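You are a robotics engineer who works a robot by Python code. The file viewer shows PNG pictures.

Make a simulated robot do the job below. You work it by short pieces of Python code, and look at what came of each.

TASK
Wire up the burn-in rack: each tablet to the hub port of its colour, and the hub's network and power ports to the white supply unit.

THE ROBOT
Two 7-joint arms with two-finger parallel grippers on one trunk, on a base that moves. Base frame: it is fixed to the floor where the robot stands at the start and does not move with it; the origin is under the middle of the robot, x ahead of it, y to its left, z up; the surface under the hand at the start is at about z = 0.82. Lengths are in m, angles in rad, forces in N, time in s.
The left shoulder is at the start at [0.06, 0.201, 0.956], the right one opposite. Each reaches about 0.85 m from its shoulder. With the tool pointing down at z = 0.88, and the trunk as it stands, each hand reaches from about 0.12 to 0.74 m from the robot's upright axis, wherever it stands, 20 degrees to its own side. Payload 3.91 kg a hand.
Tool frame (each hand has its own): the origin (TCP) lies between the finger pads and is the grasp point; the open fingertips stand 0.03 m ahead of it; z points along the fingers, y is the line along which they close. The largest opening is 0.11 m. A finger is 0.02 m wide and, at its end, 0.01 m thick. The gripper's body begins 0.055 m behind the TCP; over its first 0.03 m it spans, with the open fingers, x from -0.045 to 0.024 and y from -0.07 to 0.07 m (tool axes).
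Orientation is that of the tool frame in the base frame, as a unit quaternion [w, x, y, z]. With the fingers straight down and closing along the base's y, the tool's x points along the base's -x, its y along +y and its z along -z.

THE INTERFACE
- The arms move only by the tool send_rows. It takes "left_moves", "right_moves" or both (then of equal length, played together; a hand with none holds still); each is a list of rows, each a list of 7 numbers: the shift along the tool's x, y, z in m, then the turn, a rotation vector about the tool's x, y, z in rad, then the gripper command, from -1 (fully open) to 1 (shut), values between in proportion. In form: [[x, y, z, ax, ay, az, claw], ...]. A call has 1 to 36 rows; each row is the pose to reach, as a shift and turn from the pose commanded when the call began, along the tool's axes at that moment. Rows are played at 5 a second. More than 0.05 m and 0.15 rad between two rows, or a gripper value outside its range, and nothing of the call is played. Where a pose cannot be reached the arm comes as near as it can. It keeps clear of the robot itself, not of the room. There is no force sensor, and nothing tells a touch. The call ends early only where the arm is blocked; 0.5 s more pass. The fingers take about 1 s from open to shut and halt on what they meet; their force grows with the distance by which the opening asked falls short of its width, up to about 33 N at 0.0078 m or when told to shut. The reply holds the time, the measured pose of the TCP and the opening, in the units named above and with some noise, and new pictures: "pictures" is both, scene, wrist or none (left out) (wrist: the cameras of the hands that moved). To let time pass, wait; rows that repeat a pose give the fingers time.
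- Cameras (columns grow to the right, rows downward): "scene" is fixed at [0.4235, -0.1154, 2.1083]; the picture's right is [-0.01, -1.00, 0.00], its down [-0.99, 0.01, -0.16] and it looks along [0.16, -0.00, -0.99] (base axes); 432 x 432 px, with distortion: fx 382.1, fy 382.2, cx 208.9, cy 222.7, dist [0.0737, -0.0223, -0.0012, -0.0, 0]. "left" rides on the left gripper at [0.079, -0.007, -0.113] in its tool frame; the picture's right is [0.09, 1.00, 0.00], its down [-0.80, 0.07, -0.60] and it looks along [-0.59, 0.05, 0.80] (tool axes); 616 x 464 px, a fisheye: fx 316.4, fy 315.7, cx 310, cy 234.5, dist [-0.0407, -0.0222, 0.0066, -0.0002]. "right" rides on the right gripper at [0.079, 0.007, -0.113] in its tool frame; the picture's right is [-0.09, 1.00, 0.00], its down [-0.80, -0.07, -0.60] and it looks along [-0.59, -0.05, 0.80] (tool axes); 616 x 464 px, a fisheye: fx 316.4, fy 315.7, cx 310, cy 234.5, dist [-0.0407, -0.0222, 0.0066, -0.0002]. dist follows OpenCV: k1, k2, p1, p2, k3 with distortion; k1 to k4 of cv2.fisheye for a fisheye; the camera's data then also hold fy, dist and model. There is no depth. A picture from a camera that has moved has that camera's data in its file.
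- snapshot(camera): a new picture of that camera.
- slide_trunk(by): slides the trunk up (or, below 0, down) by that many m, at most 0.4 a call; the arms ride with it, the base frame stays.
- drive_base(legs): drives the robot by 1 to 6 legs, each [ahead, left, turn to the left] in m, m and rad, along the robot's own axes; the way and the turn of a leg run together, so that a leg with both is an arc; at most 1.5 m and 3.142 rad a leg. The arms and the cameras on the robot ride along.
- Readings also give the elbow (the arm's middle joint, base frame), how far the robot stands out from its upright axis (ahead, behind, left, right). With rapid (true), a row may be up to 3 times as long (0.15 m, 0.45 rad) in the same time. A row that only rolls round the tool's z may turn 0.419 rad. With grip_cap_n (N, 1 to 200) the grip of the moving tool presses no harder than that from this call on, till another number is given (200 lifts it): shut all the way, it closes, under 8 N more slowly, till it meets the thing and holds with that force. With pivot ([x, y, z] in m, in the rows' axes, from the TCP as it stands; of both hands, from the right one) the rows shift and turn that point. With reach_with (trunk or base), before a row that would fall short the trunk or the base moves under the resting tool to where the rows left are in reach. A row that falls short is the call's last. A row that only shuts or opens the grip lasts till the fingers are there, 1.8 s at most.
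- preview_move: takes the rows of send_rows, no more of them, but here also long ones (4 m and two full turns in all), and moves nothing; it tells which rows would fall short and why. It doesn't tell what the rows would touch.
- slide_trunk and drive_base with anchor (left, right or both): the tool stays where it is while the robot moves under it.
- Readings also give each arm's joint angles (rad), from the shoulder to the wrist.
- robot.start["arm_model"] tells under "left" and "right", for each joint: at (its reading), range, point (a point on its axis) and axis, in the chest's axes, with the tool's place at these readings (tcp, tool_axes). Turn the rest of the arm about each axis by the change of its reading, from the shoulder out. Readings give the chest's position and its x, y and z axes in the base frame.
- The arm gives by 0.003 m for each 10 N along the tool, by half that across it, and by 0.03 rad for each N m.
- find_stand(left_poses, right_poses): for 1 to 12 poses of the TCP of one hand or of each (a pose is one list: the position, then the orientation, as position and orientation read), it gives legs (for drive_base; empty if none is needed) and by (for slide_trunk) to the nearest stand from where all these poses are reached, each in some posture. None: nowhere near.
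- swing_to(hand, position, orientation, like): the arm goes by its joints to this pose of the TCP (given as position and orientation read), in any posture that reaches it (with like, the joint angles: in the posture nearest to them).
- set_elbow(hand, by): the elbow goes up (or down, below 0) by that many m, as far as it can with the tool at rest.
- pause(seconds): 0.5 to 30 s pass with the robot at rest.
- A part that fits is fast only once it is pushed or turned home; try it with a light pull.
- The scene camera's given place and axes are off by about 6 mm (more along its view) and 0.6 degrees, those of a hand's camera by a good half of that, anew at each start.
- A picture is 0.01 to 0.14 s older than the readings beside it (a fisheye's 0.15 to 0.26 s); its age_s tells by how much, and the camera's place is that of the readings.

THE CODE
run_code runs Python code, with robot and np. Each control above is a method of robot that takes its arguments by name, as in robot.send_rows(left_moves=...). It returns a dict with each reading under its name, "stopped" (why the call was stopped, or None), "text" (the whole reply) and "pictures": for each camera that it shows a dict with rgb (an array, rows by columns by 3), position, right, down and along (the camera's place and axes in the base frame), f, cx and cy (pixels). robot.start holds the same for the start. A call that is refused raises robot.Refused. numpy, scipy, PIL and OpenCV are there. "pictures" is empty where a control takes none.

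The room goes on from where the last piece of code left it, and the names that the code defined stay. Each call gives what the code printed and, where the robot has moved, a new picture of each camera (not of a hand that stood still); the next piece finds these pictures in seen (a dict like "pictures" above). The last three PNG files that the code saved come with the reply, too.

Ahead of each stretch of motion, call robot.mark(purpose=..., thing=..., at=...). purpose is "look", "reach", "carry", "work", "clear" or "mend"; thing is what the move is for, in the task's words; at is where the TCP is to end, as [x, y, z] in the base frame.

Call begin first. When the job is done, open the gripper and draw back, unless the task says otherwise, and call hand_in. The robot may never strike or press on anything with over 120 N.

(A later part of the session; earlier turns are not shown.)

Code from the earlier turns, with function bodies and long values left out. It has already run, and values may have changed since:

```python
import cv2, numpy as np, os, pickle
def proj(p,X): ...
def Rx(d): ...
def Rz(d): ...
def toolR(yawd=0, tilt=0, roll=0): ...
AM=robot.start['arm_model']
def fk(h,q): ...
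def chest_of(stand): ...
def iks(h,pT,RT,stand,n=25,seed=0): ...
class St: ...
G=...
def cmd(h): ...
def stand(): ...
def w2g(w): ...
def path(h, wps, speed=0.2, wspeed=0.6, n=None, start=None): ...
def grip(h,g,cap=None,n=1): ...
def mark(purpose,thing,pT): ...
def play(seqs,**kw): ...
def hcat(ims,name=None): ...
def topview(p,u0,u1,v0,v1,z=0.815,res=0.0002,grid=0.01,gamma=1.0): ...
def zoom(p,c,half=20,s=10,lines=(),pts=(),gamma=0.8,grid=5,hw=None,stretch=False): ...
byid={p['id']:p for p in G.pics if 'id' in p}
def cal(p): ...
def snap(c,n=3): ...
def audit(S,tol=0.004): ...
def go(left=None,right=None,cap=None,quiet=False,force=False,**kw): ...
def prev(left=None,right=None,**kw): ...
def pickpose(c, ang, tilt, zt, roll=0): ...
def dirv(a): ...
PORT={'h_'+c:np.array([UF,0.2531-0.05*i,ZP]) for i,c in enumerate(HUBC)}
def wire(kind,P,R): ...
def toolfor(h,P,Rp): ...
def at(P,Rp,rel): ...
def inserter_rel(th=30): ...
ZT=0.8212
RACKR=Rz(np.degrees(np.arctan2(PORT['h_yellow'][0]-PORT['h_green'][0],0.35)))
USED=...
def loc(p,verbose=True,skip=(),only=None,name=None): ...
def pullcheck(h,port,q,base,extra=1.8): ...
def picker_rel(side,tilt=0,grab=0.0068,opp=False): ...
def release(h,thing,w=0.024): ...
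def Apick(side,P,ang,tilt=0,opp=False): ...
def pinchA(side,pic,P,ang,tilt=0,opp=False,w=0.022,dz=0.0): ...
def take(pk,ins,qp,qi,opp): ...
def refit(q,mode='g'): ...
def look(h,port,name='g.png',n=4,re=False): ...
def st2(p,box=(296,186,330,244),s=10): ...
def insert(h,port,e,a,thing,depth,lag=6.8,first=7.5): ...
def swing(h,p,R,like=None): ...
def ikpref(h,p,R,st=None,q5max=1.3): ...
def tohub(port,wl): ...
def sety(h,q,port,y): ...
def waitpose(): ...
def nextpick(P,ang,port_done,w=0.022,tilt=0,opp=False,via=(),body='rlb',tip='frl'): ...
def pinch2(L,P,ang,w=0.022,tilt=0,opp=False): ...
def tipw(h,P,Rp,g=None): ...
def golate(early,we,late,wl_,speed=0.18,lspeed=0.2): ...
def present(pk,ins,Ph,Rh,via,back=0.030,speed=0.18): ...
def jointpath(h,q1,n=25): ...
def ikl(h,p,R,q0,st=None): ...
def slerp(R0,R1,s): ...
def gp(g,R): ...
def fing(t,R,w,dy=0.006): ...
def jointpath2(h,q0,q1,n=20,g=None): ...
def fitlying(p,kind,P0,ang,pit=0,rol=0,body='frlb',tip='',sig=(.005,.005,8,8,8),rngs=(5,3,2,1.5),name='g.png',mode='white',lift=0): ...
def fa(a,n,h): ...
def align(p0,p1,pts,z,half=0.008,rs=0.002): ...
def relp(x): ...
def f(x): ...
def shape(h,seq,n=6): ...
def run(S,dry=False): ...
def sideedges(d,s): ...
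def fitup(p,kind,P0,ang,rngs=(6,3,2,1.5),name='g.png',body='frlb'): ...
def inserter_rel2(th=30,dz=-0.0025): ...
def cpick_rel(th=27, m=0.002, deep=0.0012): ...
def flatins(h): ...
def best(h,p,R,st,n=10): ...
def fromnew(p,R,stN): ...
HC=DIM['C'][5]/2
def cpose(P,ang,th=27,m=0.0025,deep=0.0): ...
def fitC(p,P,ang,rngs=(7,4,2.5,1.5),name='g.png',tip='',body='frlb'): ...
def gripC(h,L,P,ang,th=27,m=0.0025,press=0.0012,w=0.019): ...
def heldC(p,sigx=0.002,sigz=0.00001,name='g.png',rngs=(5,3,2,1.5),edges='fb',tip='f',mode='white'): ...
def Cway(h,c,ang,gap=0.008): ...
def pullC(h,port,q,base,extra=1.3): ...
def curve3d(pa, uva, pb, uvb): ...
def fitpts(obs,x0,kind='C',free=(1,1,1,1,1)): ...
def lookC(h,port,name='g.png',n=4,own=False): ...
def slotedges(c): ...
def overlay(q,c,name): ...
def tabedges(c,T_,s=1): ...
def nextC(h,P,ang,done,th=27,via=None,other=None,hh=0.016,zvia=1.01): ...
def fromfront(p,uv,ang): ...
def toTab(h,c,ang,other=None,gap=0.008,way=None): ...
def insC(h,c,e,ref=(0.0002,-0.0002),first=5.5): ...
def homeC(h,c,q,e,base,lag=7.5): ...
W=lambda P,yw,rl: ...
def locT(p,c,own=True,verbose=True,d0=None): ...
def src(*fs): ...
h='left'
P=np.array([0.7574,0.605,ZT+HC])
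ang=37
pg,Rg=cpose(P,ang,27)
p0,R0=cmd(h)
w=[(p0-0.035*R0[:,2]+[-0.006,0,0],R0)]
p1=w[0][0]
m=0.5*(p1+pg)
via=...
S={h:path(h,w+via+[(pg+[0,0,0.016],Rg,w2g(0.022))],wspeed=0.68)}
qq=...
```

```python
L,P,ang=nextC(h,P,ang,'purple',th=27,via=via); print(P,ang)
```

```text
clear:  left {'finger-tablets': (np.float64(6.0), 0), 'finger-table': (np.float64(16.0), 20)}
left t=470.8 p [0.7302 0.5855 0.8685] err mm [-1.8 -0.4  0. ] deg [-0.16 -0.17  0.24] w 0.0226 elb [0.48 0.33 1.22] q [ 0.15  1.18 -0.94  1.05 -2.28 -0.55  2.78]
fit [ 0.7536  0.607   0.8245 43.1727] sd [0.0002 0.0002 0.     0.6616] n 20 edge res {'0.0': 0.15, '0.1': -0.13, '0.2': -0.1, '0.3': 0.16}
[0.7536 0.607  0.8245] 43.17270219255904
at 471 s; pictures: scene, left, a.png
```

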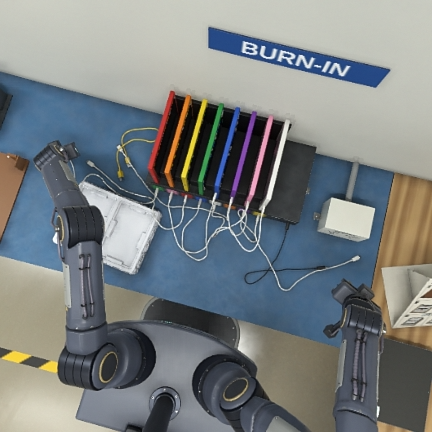

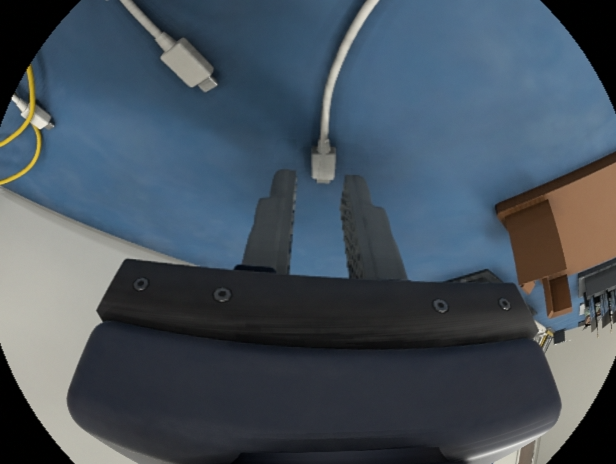

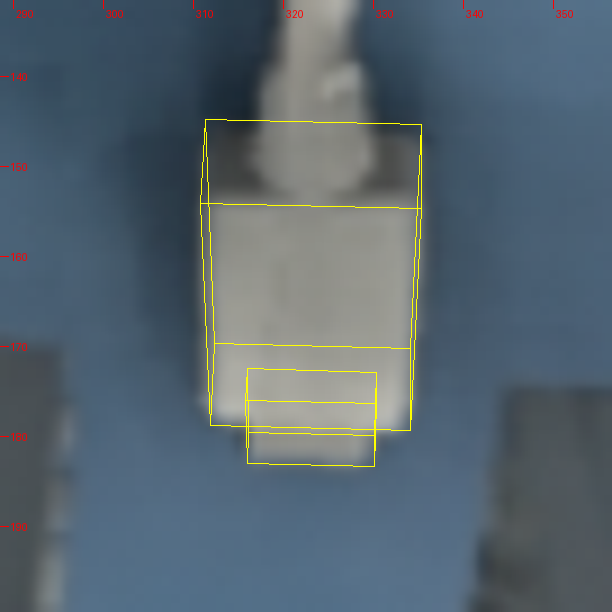

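```python
S=snap('scene',10)
topview(S,0.80,0.45,0.60,-0.15,z=ZT+0.01,res=0.0006,grid=0.05,gamma=0.9).save('a.png')
print({k:np.round(v,3) for k,v in PORT.items()})
```

```text
{'h_green': array([0.701, 0.255, 0.85 ]), 'h_pink': array([0.701, 0.205, 0.85 ]), 'h_red': array([0.701, 0.155, 0.85 ]), 'h_blue': array([0.701, 0.105, 0.85 ]), 'h_white': array([0.701, 0.055, 0.85 ]), 'h_orange': array([0.702, 0.005, 0.85 ]), 'h_purple': array([ 0.702, -0.045,  0.85 ]), 'h_yellow': array([ 0.702, -0.095,  0.85 ]), 'dcin': array([ 0.702, -0.197,  0.848]), 'lanh': array([ 0.702, -0.15 ,  0.848]), 'dcout': array([ 0.702, -0.4  ,  0.85 ]), 'lans': array([ 0.702, -0.34 ,  0.85 ]), 't_red': array([0.707, 0.255, 0.965]), 't_orange': array([0.707, 0.205, 0.965]), 't_yellow': array([0.707, 0.155, 0.965]), 't_green': array([0.707, 0.105, 0.965]), 't_blue': array([0.707, 0.055, 0.965]), 't_purple': array([0.707, 0.005, 0.965]), 't_pink': array([ 0.708, -0.045,  0.965]), 't_white': array([ 0.708, -0.095,  0.965])}
at 471 s; pictures: a.png
```

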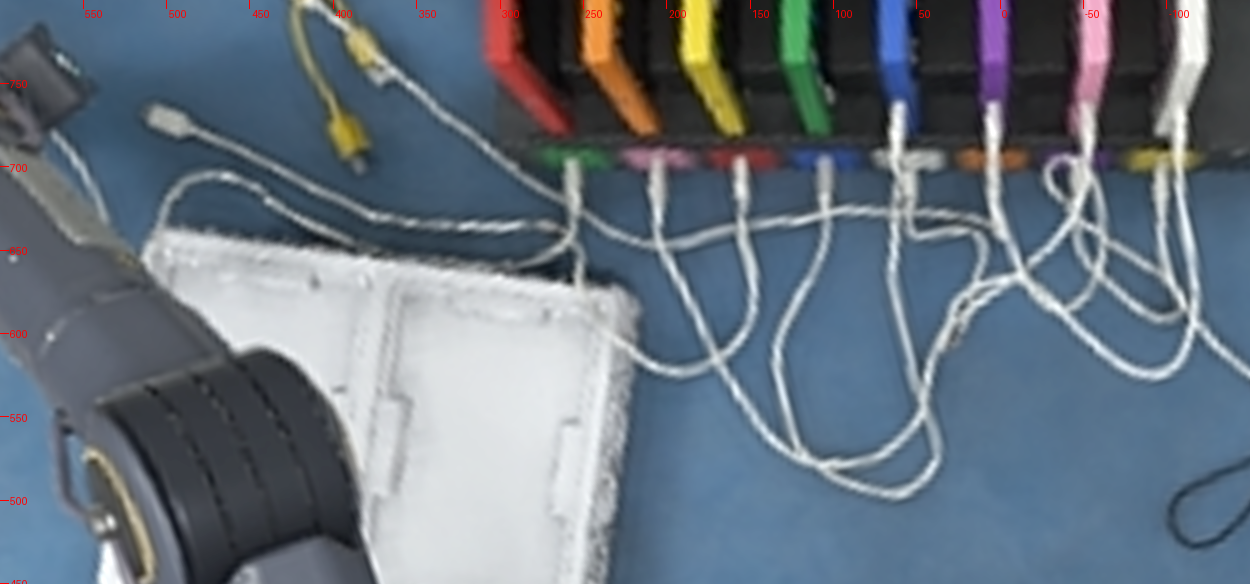

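```python
rel=gripC(h,L,P,ang,27,press=0.0015); p=snap(h,5); print(p['w']); print(heldC(p))
```

```text
left t=472.6 p [0.7305 0.5857 0.8523] err mm [-0.9  0.2  1.3] deg [-0.27  0.09 -0.02] w 0.0115 elb [0.5  0.31 1.19] q [ 0.12  1.27 -1.05  1.02 -2.2  -0.58  2.9 ]
0.0115
fit [ 0.0003 -0.    ] sd [0.0001 0.    ] n 14 edge res {'0.0': 0.22, '0.1': 0.14, '0.2': -0.24}
[ 0.0003 -0.    ]
at 473 s; pictures: scene, left, g.png
```

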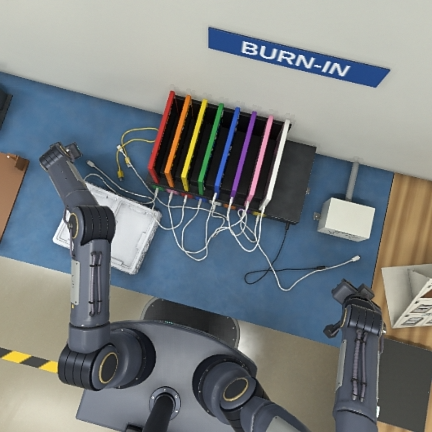

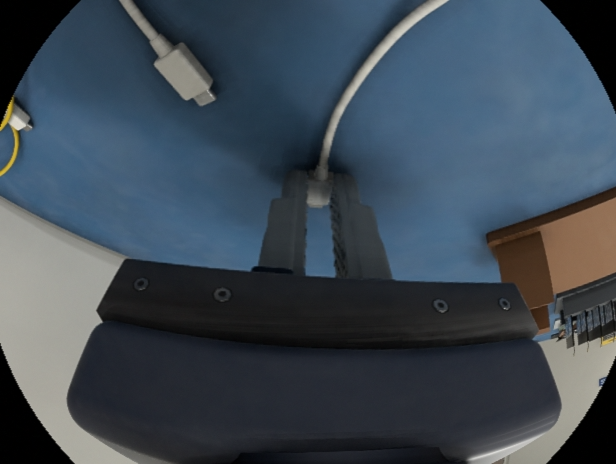

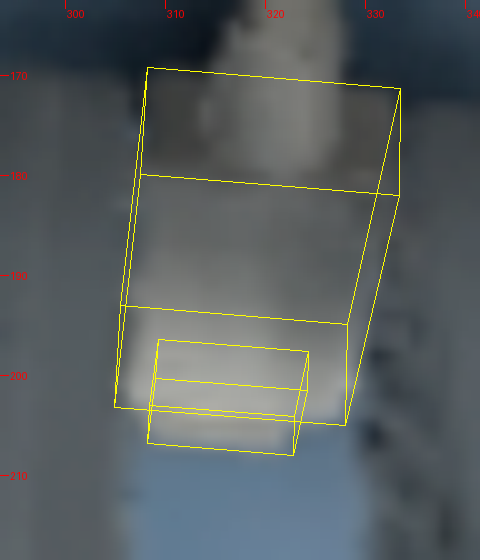

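```python
q,e,a=toTab(h,'green',ang,gap=0.008)
```

```text
left {'finger-table': (np.float64(2.1), 0), 'finger-tablets': (np.float64(15.4), 20)}
left t=477.1 p [0.6667 0.1324 0.9662] err mm [-0.3 -0.5  1. ] deg [ 0.08  0.03 -0.21] w 0.0114 elb [0.47 0.32 1.26] q [ 0.08  1.06 -0.29  1.7  -1.35 -1.41  1.87]
  pic 263 tip-port mm [-11.13  -2.1    0.96] deg [ 0.17 -0.   -0.34] tool-cmd [-3.  -1.9  1. ]
at 477 s; pictures: scene, left, a.png
```

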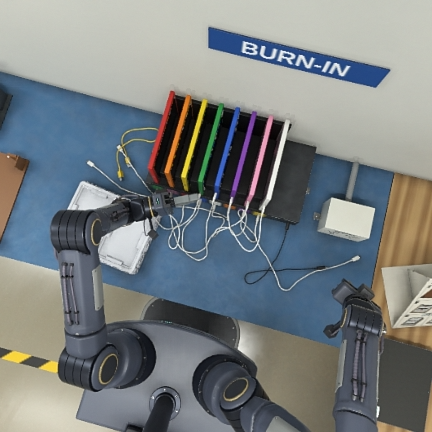

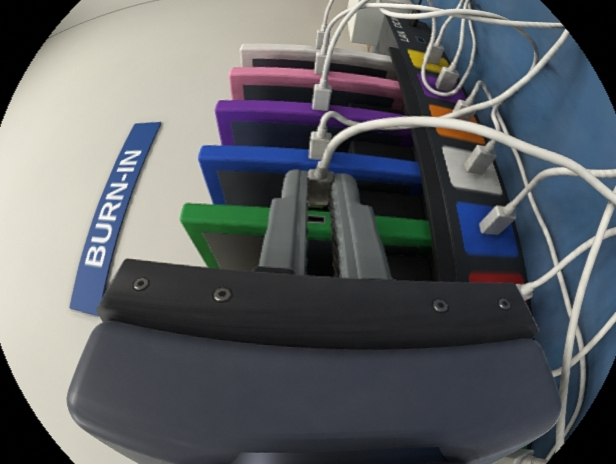

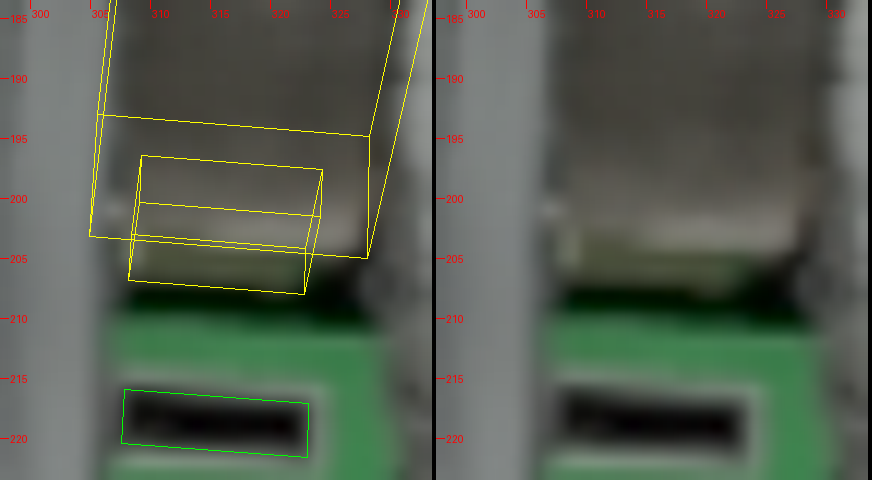

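```python
q,e,base=insC(h,'green',e)
if e[0]>0.001:
    q,e,ok=homeC(h,'green',q,e,base); print(ok)
```

```text
pic 264 tip-port mm [-0.01  0.19 -0.5 ] deg [ 0.13 -0.03 -0.31] tool-cmd [-1.  -2.   0.7]
  pic 265 tip-port mm [ 1.94  0.16 -0.11] deg [ 0.23 -0.15 -0.47] tool-cmd [-4.5 -1.9  0.8]
  pic 266 tip-port mm [ 7.3  -0.07 -0.17] deg [ 0.05 -0.09 -1.2 ] tool-cmd [-7.3 -1.8  0.7]
  pic 267 tip-port mm [ 7.23  0.03 -0.23] deg [-0.03 -0.28 -0.4 ] tool-cmd [-0.2 -2.1  0.5]
True
at 481 s; pictures: scene, left, a.png, b.png, c.png
```

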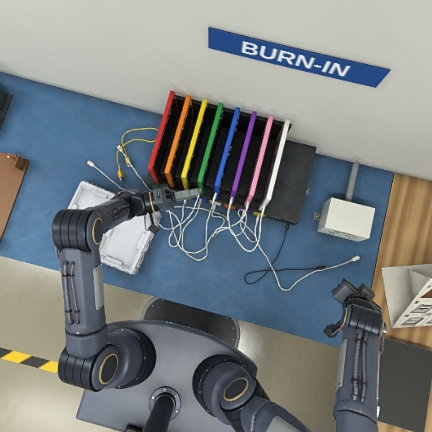

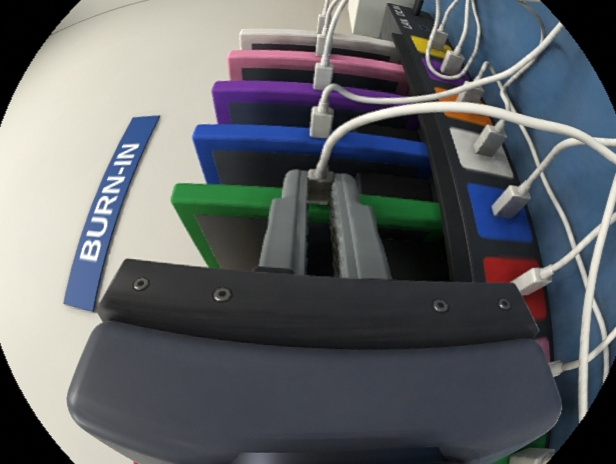

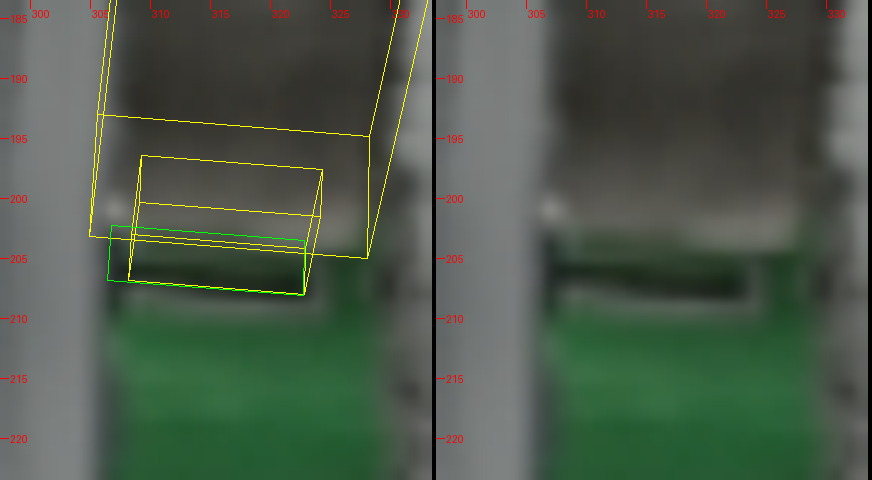

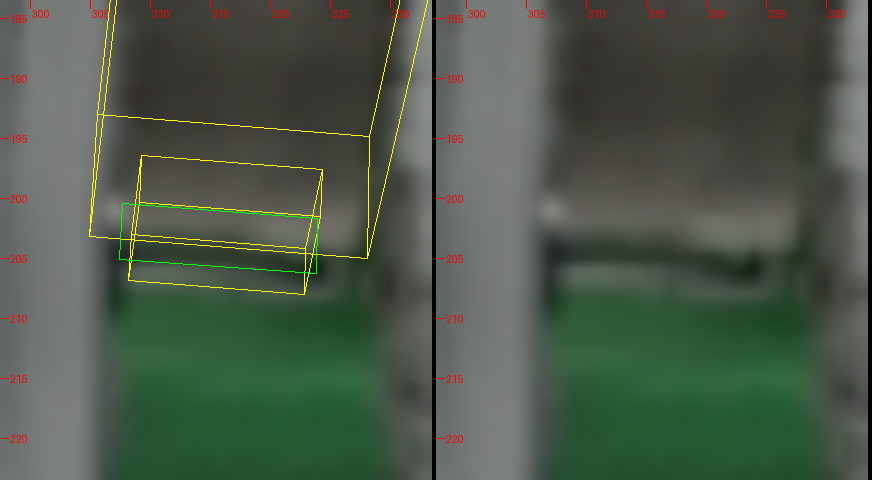

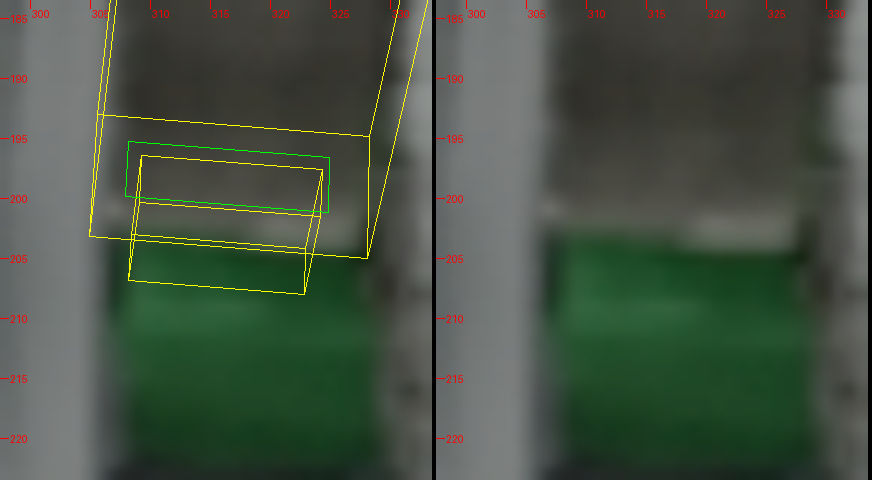

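```python
USED.add('t_green')
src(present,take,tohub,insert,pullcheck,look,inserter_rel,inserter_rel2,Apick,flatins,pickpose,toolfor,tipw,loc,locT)
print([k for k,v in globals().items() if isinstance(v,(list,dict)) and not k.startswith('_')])
print(vars(G).keys() if hasattr(G,'__dict__') else G)
```

```text
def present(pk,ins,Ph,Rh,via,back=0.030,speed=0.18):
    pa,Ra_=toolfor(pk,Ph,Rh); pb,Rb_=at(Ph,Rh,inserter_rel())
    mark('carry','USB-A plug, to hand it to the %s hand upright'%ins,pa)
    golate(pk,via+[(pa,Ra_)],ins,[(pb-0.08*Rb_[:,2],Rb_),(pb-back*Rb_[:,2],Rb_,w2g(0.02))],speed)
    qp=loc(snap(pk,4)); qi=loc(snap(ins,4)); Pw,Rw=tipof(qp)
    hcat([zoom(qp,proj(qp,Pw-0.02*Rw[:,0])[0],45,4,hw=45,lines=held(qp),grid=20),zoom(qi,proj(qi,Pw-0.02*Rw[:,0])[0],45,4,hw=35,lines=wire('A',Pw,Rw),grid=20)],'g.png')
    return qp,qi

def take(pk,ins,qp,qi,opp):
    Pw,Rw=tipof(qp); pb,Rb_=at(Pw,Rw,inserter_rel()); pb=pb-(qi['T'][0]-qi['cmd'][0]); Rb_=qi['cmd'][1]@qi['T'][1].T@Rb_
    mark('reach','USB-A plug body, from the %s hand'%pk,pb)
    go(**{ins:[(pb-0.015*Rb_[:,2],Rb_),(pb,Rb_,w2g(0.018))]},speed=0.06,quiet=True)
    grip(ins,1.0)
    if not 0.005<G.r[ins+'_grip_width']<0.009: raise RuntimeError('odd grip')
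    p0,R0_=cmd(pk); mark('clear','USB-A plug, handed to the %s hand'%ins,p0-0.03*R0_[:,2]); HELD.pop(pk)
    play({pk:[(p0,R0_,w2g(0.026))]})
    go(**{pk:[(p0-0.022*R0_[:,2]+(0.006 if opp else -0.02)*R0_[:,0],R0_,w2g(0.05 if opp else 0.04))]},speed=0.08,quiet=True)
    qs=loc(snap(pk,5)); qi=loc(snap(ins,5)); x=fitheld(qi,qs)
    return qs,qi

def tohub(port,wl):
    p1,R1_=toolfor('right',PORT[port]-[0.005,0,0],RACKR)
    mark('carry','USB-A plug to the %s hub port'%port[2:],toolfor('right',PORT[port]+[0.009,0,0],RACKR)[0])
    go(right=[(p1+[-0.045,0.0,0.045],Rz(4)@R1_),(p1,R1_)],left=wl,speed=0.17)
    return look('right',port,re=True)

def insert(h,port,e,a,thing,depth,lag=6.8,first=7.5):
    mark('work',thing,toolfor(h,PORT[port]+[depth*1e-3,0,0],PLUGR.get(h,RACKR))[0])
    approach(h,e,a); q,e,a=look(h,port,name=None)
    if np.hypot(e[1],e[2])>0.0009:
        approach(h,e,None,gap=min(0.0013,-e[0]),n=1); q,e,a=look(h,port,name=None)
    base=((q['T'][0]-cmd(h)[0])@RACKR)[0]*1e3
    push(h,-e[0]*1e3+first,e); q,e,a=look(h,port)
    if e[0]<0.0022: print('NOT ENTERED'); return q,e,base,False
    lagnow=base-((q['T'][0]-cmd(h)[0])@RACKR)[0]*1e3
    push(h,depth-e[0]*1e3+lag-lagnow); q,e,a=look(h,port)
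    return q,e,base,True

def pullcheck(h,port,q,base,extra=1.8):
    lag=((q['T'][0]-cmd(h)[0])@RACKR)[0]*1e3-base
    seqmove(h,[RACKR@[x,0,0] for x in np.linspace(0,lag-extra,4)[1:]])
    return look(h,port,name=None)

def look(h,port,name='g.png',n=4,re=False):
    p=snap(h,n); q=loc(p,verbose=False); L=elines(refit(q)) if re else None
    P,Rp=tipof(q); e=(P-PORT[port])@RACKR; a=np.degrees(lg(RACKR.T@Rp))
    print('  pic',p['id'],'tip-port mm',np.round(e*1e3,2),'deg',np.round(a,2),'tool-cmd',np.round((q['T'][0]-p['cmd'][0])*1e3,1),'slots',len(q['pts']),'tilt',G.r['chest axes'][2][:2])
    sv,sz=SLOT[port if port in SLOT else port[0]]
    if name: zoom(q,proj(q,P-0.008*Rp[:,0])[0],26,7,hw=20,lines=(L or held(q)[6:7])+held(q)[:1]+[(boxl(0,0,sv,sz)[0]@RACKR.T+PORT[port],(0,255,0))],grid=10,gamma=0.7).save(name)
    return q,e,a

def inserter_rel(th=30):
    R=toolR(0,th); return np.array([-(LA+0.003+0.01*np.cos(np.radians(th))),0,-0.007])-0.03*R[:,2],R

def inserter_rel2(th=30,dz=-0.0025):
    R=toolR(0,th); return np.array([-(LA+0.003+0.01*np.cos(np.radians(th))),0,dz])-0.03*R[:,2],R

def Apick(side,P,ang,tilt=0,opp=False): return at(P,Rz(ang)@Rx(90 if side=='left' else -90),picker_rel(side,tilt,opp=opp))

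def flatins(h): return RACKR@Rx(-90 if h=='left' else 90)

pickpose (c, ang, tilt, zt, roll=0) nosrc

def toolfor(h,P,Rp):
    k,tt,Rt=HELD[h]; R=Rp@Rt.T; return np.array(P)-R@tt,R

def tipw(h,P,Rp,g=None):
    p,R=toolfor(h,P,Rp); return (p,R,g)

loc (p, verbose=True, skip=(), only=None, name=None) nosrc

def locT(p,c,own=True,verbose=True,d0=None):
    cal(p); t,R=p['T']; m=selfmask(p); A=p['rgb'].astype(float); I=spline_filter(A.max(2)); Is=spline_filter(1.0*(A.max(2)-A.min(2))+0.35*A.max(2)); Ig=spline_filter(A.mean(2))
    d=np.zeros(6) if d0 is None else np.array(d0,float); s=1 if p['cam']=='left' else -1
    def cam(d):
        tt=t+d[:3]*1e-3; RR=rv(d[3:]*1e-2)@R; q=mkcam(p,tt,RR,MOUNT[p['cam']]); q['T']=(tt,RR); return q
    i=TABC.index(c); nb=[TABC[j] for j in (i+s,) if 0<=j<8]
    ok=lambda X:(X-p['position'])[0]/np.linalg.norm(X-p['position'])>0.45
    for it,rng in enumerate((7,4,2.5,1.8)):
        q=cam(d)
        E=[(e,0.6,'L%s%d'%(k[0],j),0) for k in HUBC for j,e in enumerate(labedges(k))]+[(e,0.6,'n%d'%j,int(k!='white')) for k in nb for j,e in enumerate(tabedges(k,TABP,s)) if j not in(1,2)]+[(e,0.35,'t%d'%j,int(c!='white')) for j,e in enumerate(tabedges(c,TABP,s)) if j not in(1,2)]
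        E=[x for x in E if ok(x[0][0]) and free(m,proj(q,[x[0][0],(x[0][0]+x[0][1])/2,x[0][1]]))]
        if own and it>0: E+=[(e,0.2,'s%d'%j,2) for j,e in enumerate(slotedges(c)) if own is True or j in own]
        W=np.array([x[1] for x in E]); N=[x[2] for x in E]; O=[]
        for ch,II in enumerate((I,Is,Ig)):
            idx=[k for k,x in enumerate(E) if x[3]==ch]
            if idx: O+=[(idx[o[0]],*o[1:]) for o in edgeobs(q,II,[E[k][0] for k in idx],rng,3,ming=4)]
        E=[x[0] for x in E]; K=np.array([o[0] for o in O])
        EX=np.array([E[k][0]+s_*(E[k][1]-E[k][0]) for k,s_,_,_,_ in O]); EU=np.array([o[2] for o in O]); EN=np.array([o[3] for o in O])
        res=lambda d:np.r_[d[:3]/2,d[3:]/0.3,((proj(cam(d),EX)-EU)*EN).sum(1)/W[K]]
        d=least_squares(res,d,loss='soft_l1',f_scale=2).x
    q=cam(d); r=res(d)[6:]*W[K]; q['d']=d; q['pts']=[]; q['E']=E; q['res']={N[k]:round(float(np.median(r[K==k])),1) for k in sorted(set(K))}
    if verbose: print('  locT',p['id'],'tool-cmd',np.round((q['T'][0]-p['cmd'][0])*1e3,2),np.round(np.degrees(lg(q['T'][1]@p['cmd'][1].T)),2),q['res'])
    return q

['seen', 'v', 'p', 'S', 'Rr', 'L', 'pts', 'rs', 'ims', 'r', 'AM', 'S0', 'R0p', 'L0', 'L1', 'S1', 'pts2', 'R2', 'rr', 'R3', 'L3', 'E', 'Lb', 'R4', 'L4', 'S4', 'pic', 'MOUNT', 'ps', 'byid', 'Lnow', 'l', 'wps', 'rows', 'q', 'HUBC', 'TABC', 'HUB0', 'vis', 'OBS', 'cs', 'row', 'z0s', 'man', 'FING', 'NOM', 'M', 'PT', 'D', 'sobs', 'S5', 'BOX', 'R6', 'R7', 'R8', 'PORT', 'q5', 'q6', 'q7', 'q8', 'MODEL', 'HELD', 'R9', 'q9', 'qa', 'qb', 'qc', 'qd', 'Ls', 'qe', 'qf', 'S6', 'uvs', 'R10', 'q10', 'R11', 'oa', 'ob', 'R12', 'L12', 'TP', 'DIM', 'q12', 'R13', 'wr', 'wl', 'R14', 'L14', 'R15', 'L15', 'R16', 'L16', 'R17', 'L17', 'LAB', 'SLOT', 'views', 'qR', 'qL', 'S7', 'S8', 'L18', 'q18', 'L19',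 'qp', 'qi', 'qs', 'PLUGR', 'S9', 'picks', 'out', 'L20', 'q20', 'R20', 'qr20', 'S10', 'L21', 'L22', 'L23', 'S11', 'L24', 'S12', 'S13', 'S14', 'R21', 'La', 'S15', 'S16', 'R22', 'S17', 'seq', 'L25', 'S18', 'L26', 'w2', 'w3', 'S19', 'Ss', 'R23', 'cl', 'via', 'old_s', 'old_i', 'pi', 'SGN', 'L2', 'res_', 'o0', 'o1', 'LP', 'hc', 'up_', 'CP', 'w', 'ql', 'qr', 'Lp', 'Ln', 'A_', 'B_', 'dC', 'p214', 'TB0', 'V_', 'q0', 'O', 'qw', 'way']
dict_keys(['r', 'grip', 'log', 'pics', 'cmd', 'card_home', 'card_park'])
at 481 s; pictures: none, as the robot has not moved
```

```python
print(type(G.pics),len(G.pics))
def views_of(X,t0=0,maxd=0.5):
    out=[]
    for p in (G.pics.values() if isinstance(G.pics,dict) else G.pics):
        if p['cam']=='scene' or p['t']<t0: continue
        try:
            q=cal(p); d=np.array(X)-q['position']; uv=proj(q,np.array(X))[0]
        except Exception as ex: continue
        if d@q['along']>0 and 15<uv[0]<600 and 5<uv[1]<262 and np.linalg.norm(d)<maxd: out.append((round(float(np.linalg.norm(d)),3),p['id'],p['cam'],round(p['t']),tuple(np.round(uv).astype(int).tolist())))
    return sorted(out)
print(views_of([0.72,0.392,0.826],200)[:20])
print(views_of(PORT['lanh'])[:12]); print(views_of(PORT['lans'])[:12])
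```

```text
<class 'list'> 268
Traceback (most recent call last):
  File "code233", line 11, in <module>
    print(views_of([0.72,0.392,0.826],200)[:20])
          ~~~~~~~~^^^^^^^^^^^^^^^^^^^^^^^^
  File "code233", line 5, in views_of
    if p['cam']=='scene' or p['t']<t0: continue
       ~^^^^^^^
KeyError: 'cam'
at 481 s; pictures: none, as the robot has not moved
```

```python
for i in (0,1,100,267): print(i,list(G.pics[i].keys()))
print(type(byid), list(byid.keys())[:5] if isinstance(byid,dict) else len(byid))
```

```text
0 ['position', 'right', 'down', 'along', 'f', 'cx', 'cy', 'fy', 'dist', 'model', 'age_s', 'rgb']
1 ['position', 'right', 'down', 'along', 'f', 'cx', 'cy', 'fy', 'dist', 'model', 'age_s', 'rgb', 'cam', 'tool', 'id', 'cmd', 'raw', 'T']
100 ['position', 'right', 'down', 'along', 'f', 'cx', 'cy', 'fy', 'dist', 'model', 'age_s', 'rgb', 'cam', 'id', 't', 'tool', 'cmd', 'q', 'w', 'raw', 'T']
267 ['position', 'right', 'down', 'along', 'f', 'cx', 'cy', 'fy', 'dist', 'model', 'age_s', 'rgb', 'cam', 'id', 't', 'tool', 'cmd', 'q', 'w', 'raw', 'T']
<class 'dict'> [1, 2, 3, 4, 5]
at 481 s; pictures: none, as the robot has not moved
```

```python
def views_of(X,t0=0,maxd=0.5):
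    out=[]
    for i,p in enumerate(G.pics):
        if p.get('cam','scene')=='scene' or p.get('t',0)<t0: continue
        try:
            q=cal(p); d=np.array(X)-q['position']; uv=proj(q,np.array(X))[0]
        except Exception as ex: continue
        if d@q['along']>0 and 15<uv[0]<600 and 5<uv[1]<262 and np.linalg.norm(d)<maxd: out.append((round(float(np.linalg.norm(d)),3),i,p['cam'],round(p.get('t',0)),tuple(np.round(uv).astype(int).tolist())))
    return sorted(out)
print(views_of([0.72,0.392,0.826],200)[:20])
print(views_of(PORT['lanh'])[:12]); print(views_of(PORT['lans'])[:12])
```

```text
[(0.166, 117, 'left', 206, (112, 60)), (0.177, 114, 'left', 202, (130, 125)), (0.177, 115, 'left', 202, (130, 125)), (0.18, 144, 'left', 255, (121, 20)), (0.188, 116, 'left', 203, (142, 99)), (0.218, 143, 'left', 254, (171, 13)), (0.246, 208, 'left', 380, (498, 209)), (0.247, 205, 'left', 378, (496, 208)), (0.247, 206, 'left', 379, (497, 210)), (0.247, 207, 'left', 380, (497, 208)), (0.248, 204, 'left', 377, (495, 211)), (0.253, 202, 'left', 375, (491, 216)), (0.253, 203, 'left', 376, (491, 214)), (0.259, 199, 'left', 374, (486, 217)), (0.259, 201, 'left', 374, (486, 217)), (0.275, 178, 'right', 328, (543, 190)), (0.276, 176, 'right', 326, (543, 192)), (0.276, 177, 'right', 327, (542, 191)), (0.277, 136, 'left', 246, (183, 66)), (0.277, 141, 'left', 250, (183, 65))]
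[(0.176, 50, 'left', 74, (216, 202)), (0.176, 51, 'left', 74, (216, 200)), (0.177, 49, 'left', 73, (214, 202)), (0.177, 52, 'left', 75, (214, 203)), (0.182, 28, 'right', 41, (395, 207)), (0.182, 30, 'right', 42, (395, 207)), (0.183, 27, 'right', 40, (394, 209)), (0.183, 31, 'right', 43, (395, 207)), (0.185, 26, 'right', 40, (394, 210)), (0.185, 48, 'left', 71, (217, 211)), (0.189, 25, 'right', 38, (394, 216)), (0.189, 47, 'left', 70, (223, 213))]
[(0.205, 35, 'right', 58, (410, 242)), (0.231, 19, 'right', 27, (202, 224)), (0.231, 28, 'right', 41, (108, 236)), (0.231, 30, 'right', 42, (107, 236)), (0.231, 31, 'right', 43, (108, 236)), (0.232, 27, 'right', 40, (108, 237)), (0.233, 26, 'right', 40, (110, 237)), (0.235, 34, 'right', 53, (459, 256)), (0.236, 25, 'right', 38, (114, 243)), (0.239, 24, 'right', 37, (119, 248)), (0.29, 50, 'left', 74, (16, 198)), (0.29, 51, 'left', 74, (16, 197))]
at 481 s; pictures: none, as the robot has not moved
```

```python
Y=np.array([0.745,0.39,0.826])
hcat([zoom(cal(G.pics[i]),proj(cal(G.pics[i]),Y)[0],60,4,hw=70,grid=20) for i in (114,117)],'a.png')
hcat([zoom(cal(G.pics[i]),proj(cal(G.pics[i]),Y)[0],45,6,hw=50,grid=20) for i in (208,178)],'b.png')
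hcat([zoom(cal(G.pics[i]),proj(cal(G.pics[i]),PORT[k])[0],24,9,hw=24,grid=10,gamma=0.6) for i,k in ((50,'lanh'),(28,'lanh'),(35,'lans'))],'c.png')
```

```text
at 481 s; pictures: a.png, b.png, c.png
```

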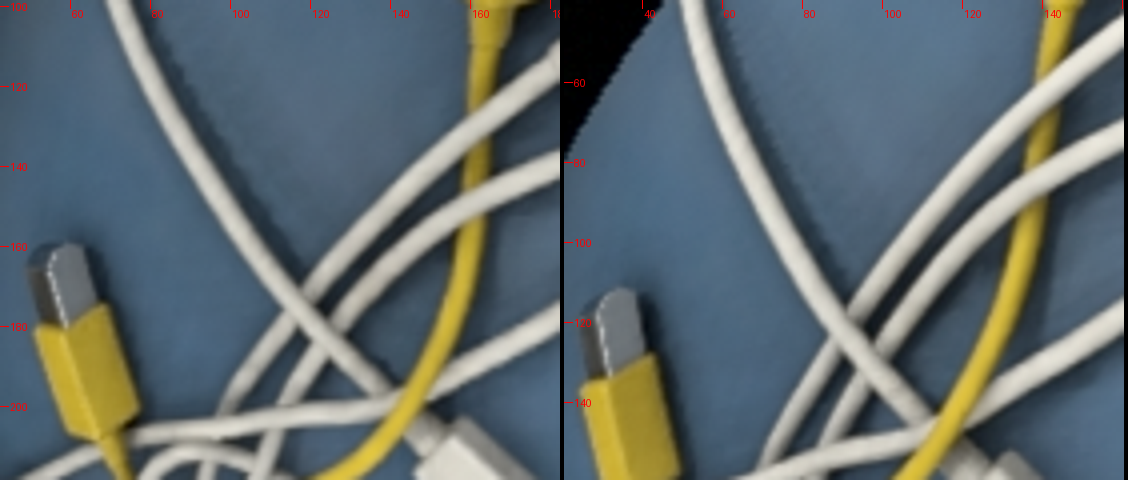

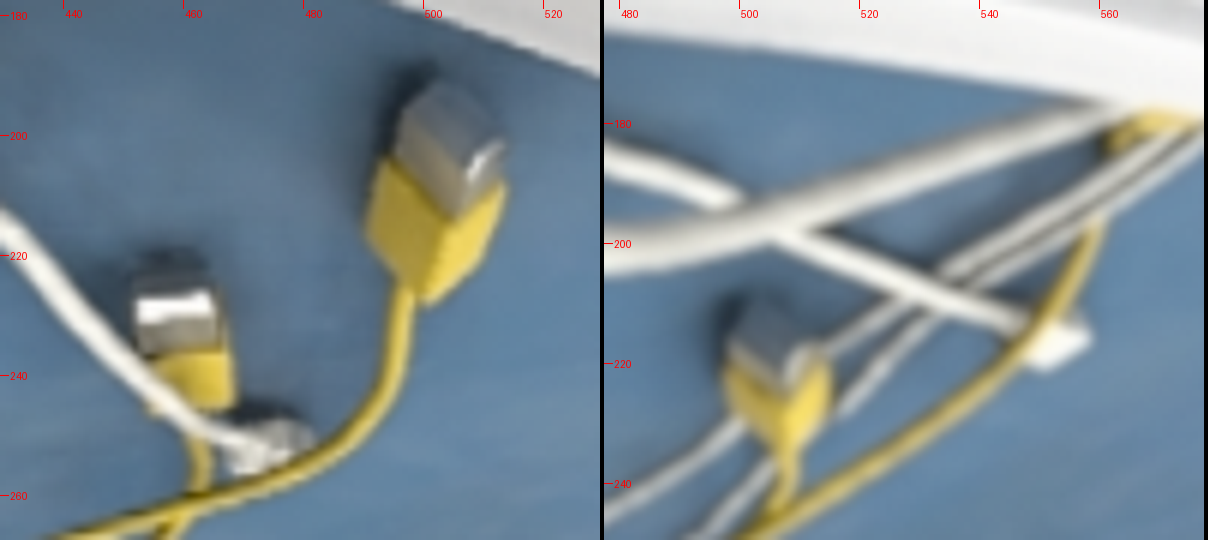

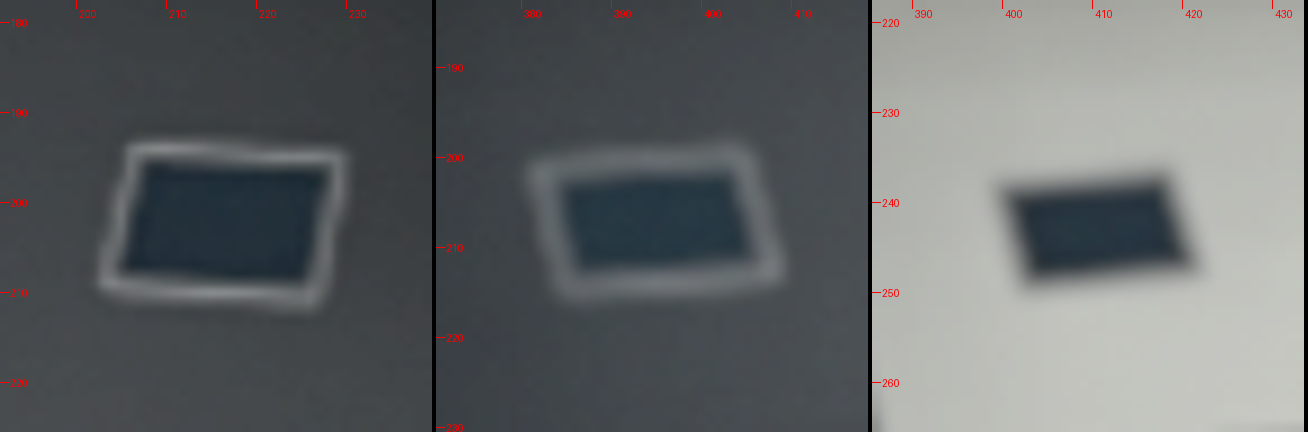

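```python
print(stand(), AM['left']['range'])
def insCpose(h,c,th):
    p,R=cpick_rel(th,0.0025,0.0); Rp=RACKR@Rx(-90 if h=='left' else 90)
    return PORT['t_'+c]+Rp@p+[0.006,0,0],Rp@R
print(insCpose('left','green',27),cmd('left'))
KL={'Y2':(np.array([0.72,0.392,0.852]),toolR(-161,0)),'Y2t':(np.array([0.72,0.392,0.852]),toolR(-161,10)),'lans':(np.array([0.689,-0.34,0.875]),toolR(0,5)),
    'or':cpose((0.818,0.435),45,27),'t_or':insCpose('left','orange',27),'red':cpose((0.735,0.517),70,27),'t_red':insCpose('left','red',27)}
KR={'ye':cpose((0.655,-0.445),-55,45),'t_ye':insCpose('right','yellow',45),'lanh':(np.array([0.675,-0.15,0.87]),toolR(0,38)),'dc':pickpose((0.585,-0.335),-65,20,ZT-0.002),'dcout':(np.array([0.68,-0.40,0.875]),toolR(0,20)),'park':G.card_park,'home':G.card_home}
r_=iks('left',*KL['Y2'],(0.1156,-0.15,0,1.114),n=6); print(r_)
```

```text
[ 0.1172  0.04   -0.1563  1.1129] [[-2.25147, 2.25147], [-1.46608, 2.05949], [-2.56563, 2.56563], [0.03491, 2.6529], [-2.86234, 2.86234], [-2.00713, 2.00713], [-3.00197, 3.00197]]
(array([0.6813, 0.1328, 0.9652]), array([[-0.8896, -0.    ,  0.4567],
       [-0.4567,  0.    , -0.8896],
       [-0.    , -1.    , -0.    ]])) (array([0.6826, 0.1352, 0.9644]), array([[-0.8896, -0.    ,  0.4567],
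       [-0.4567,  0.    , -0.8896],
       [ 0.    , -1.    , -0.    ]]))
[(np.float64(0.1549506803348959), array([ 0.4709,  1.4064, -0.9042,  0.2288,  0.6052,  1.3832,  2.847 ]), array([0.4713, 0.2121, 1.1151])), (np.float64(0.053603511983070895), array([ 0.5552,  1.3648, -0.0198,  0.2295, -0.2825,  1.3666,  2.9484]), array([0.4553, 0.2386, 1.1201]))]
at 481 s; pictures: none, as the robot has not moved
```

```python
import time
def best(h,pose,st,n=8,flip=None):
    r=iks(h,*pose,st,n=n); r=[x for x in r if flip is None or (x[1][5]<0)==flip]
    return round(float(max([x[0] for x in r])),2) if r else -1
t0=time.time()
for st in [(0.117,-0.06,0,1.114),(0.117,-0.10,0,1.114),(0.117,-0.14,0,1.114),(0.117,-0.10,-8,1.114)]:
    print(st,{k:(best('left',p_,st,flip=True),best('left',p_,st,flip=False)) for k,p_ in KL.items()}); print('   ',{k:best('right',p_,st) for k,p_ in KR.items()},round(time.time()-t0))
```

```text
(0.117, -0.06, 0, 1.114) {'Y2': (-1, 0.19), 'Y2t': (-1, 0.06), 'lans': (-1, -1), 'or': (-1, 0.78), 't_or': (-1, 0.89), 'red': (-1, 0.88), 't_red': (-1, 0.77)}
    {'ye': 0.62, 't_ye': 0.72, 'lanh': 0.83, 'dc': 0.77, 'dcout': 1.07, 'park': -1, 'home': 0.26} 6
(0.117, -0.1, 0, 1.114) {'Y2': (-1, 0.2), 'Y2t': (-1, -1), 'lans': (-1, -1), 'or': (-1, 0.66), 't_or': (-1, 0.8), 'red': (-1, 0.74), 't_red': (-1, 0.67)}
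    {'ye': 0.57, 't_ye': 0.67, 'lanh': 0.86, 'dc': 0.77, 'dcout': 1.03, 'park': 0.31, 'home': 0.2} 13
(0.117, -0.14, 0, 1.114) {'Y2': (-1, 0.18), 'Y2t': (-1, -1), 'lans': (-1, 0.34), 'or': (-1, 0.48), 't_or': (-1, 0.7), 'red': (-1, 0.55), 't_red': (-1, 0.54)}
    {'ye': 0.57, 't_ye': 0.61, 'lanh': 0.82, 'dc': 0.8, 'dcout': 1.0, 'park': 0.56, 'home': 0.12} 19
(0.117, -0.1, -8, 1.114) {'Y2': (0.63, 0.3), 'Y2t': (0.38, 0.17), 'lans': (-1, 0.37), 'or': (-1, 0.83), 't_or': (-1, 0.53), 'red': (-1, 0.88), 't_red': (-1, 0.41)}
    {'ye': 0.61, 't_ye': 0.59, 'lanh': 0.89, 'dc': 0.89, 'dcout': 1.12, 'park': -1, 'home': 0.13} 26
at 481 s; pictures: none, as the robot has not moved
```

```python
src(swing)
st=stand(); pB,RB=np.array([0.71,0.40,0.95]),toolR(-161,0)
solB=[x for x in iks('left',pB,RB,st,n=30) if x[1][5]>0]
for x in solB[:8]: print(round(x[0],2),np.round(x[1],2),np.round(x[2],2))
p0,R0=cmd('left'); qq=np.array(G.r['left_joint angles']); print(qq)
S=snap('scene',8)
topview(S,0.74,0.44,-0.05,-0.52,z=ZT+0.004,res=0.0004,grid=0.02,gamma=0.9).save('a.png')
```

```text
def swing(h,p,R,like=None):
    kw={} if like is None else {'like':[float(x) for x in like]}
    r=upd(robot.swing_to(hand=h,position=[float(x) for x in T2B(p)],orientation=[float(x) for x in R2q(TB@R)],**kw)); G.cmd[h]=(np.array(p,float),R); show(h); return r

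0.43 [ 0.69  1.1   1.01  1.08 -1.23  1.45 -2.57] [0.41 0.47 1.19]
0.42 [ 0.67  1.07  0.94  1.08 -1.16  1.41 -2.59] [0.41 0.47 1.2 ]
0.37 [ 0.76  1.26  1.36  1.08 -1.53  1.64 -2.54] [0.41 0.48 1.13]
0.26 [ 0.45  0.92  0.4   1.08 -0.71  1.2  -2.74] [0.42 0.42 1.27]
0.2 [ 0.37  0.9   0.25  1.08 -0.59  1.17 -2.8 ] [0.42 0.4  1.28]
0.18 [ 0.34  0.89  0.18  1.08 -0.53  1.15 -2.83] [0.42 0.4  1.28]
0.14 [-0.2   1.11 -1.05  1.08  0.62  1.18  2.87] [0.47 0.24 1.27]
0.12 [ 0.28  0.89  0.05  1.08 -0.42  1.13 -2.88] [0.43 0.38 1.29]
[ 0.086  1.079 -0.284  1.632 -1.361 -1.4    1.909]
at 481 s; pictures: a.png
```

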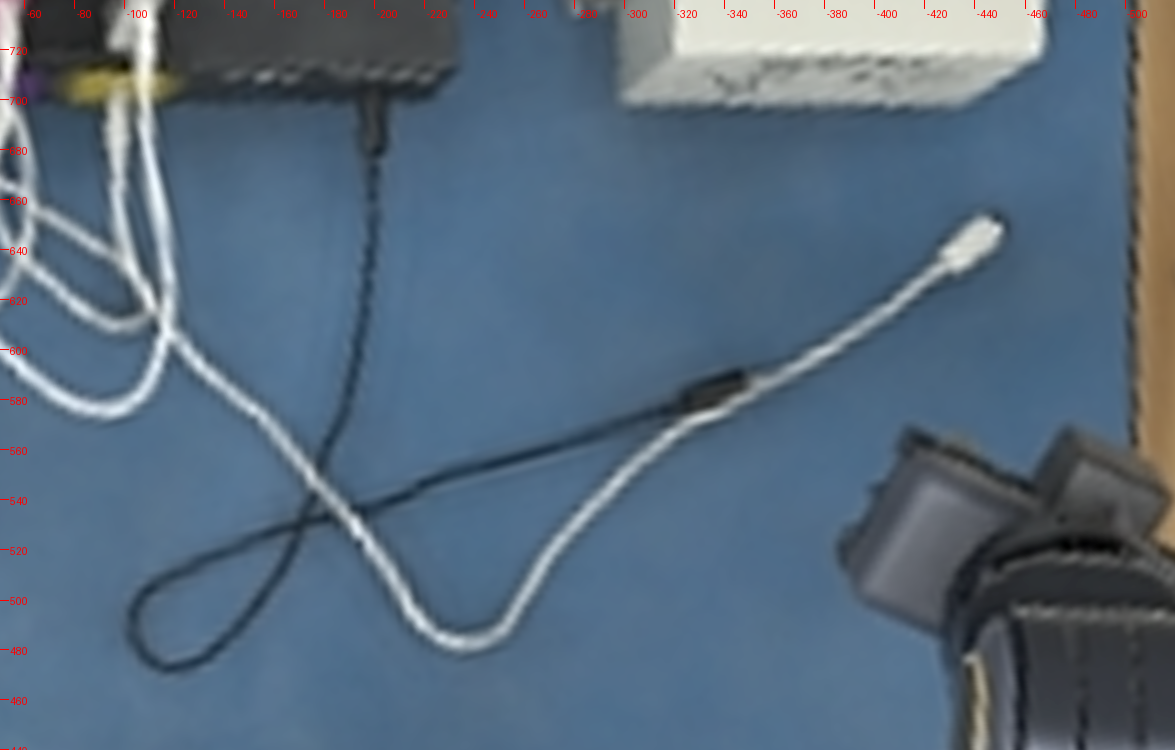

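```python
def jpath(h,q0,q1,n=25,st=None):
    c,C=chest_of(stand() if st is None else st); out=[]; el=[]
    for s in np.linspace(0,1,n):
        p,R,P_,A=fk(h,q0+(q1-q0)*s); out.append((C@p+c,C@R,G.grip[h])); el.append(C@P_[3]+c)
    return out,np.array(el)
qB=np.array([0.67,1.07,0.94,1.08,-1.16,1.41,-2.59])
for pA,RA in [(np.array([0.57,0.28,1.05]),R0),(np.array([0.54,0.30,1.05]),slerp(R0,toolR(0,10),0.4)),(np.array([0.52,0.36,1.02]),slerp(R0,toolR(-60,0),0.5))]:
    qA=qq.copy()
    for s in np.linspace(0,1,10): qA,ee,mg,el=ikl('left',p0+(pA-p0)*s,slerp(R0,RA,s),qA)
    o,el=jpath('left',qA,qB); print(np.round(qA,2),audit({'left':o})); print(np.round([x[0] for x in o[::3]],2).tolist())
```

```text
[ 0.27  0.69 -0.5   1.9  -1.7  -1.66  1.96] (True, " left {'finger-tablets': (np.float64(1.6), 6), 'body-tablets': (np.float64(15.6), 10)}")
[[0.57, 0.28, 1.05], [0.64, 0.28, 1.0], [0.7, 0.29, 0.96], [0.75, 0.31, 0.94], [0.78, 0.34, 0.93], [0.79, 0.36, 0.92], [0.78, 0.39, 0.92], [0.75, 0.4, 0.93], [0.71, 0.4, 0.95]]
[-0.08  0.41 -0.78  1.95 -2.1  -1.22  2.09] (True, '')
[[0.54, 0.3, 1.05], [0.62, 0.32, 1.02], [0.69, 0.33, 1.01], [0.75, 0.35, 1.0], [0.78, 0.37, 0.99], [0.79, 0.39, 0.97], [0.78, 0.4, 0.96], [0.75, 0.4, 0.95], [0.71, 0.4, 0.95]]
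[ 0.05  0.6  -0.81  1.67 -2.39 -1.5   1.64] (True, '')
[[0.52, 0.36, 1.02], [0.62, 0.36, 0.99], [0.71, 0.36, 0.97], [0.77, 0.37, 0.97], [0.81, 0.39, 0.97], [0.82, 0.42, 0.96], [0.8, 0.43, 0.95], [0.76, 0.42, 0.94], [0.71, 0.4, 0.95]]
at 481 s; pictures: none, as the robot has not moved
```

```python
pA,RA=np.array([0.53,0.34,1.07]),slerp(R0,toolR(0,10),0.4)
P=np.array([0.653,-0.450,ZT+HC]); ang=-55; TH=46
pg,Rg=cpose(P,ang,TH); pr,Rr=cmd('right')
wr=[(pg+[-0.02,0.015,0.10],slerp(Rr,Rg,0.75)),(pg+[0,0,0.016],Rg,w2g(0.022))]
wl=[(p0-0.035*R0[:,2]+[-0.006,0,0],R0),(np.array([0.60,0.23,1.0]),slerp(R0,RA,0.3)),(pA,RA,w2g(0.03))]
Sx={'left':path('left',wl)}; Sx['right']=path('right',wr,n=len(Sx['left'])); print(len(Sx['left']),len(path('right',wr)))
if run(Sx,dry=True):
    release('left','USB-C plug in the green tablet',0.022)
    mark('reach','USB-C plug of the cable from the yellow hub port',pg)
    go(left=wl,right=wr)
    h='right'; L=snap(h,5); P,ang=fitC(L,P,ang,name=None)
    zoom(L,proj(L,P-0.014*dirv(ang))[0],34,9,hw=34,lines=wire('C',P,Rz(ang)@Rx(90)),grid=10).save('a.png'); print(P,ang)
```

```text
9 8
9 rows: every row is in reach  left {'finger-tablets': (np.float64(6.5), 0), 'body-tablets': (np.float64(14.2), 0)} right {'finger-table': (np.float64(16.0), 8)}
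clear:  left {'finger-tablets': (np.float64(6.5), 0), 'body-tablets': (np.float64(14.2), 0)} right {'finger-table': (np.float64(16.0), 8)}
left t=485.0 p [0.5303 0.3401 1.0699] err mm [ 0.3  0.1 -0.1] deg [-0.03 -0.02  0.05] w 0.0294 elb [0.3  0.35 1.41] q [-0.02  0.37 -0.82  1.88 -2.18 -1.33  2.12]
right t=485.0 p [ 0.6303 -0.4188  0.8653] err mm [-1.   0.3  0.1] deg [-0.22  0.15  0.32] w 0.0215 elb [ 0.4  -0.35  1.28] q [ 0.49  0.85  0.09  1.79 -2.2   0.8   2.42]
fit [  0.6545  -0.45     0.8244 -52.2886] sd [0.0004 0.0004 0.     1.3677] n 20 edge res {'0.0': 0.2, '0.1': -0.27, '0.2': -0.42, '0.3': 0.62}
[ 0.6545 -0.45    0.8244] -52.28856143996069
at 485 s; pictures: scene, right, left, a.png
```

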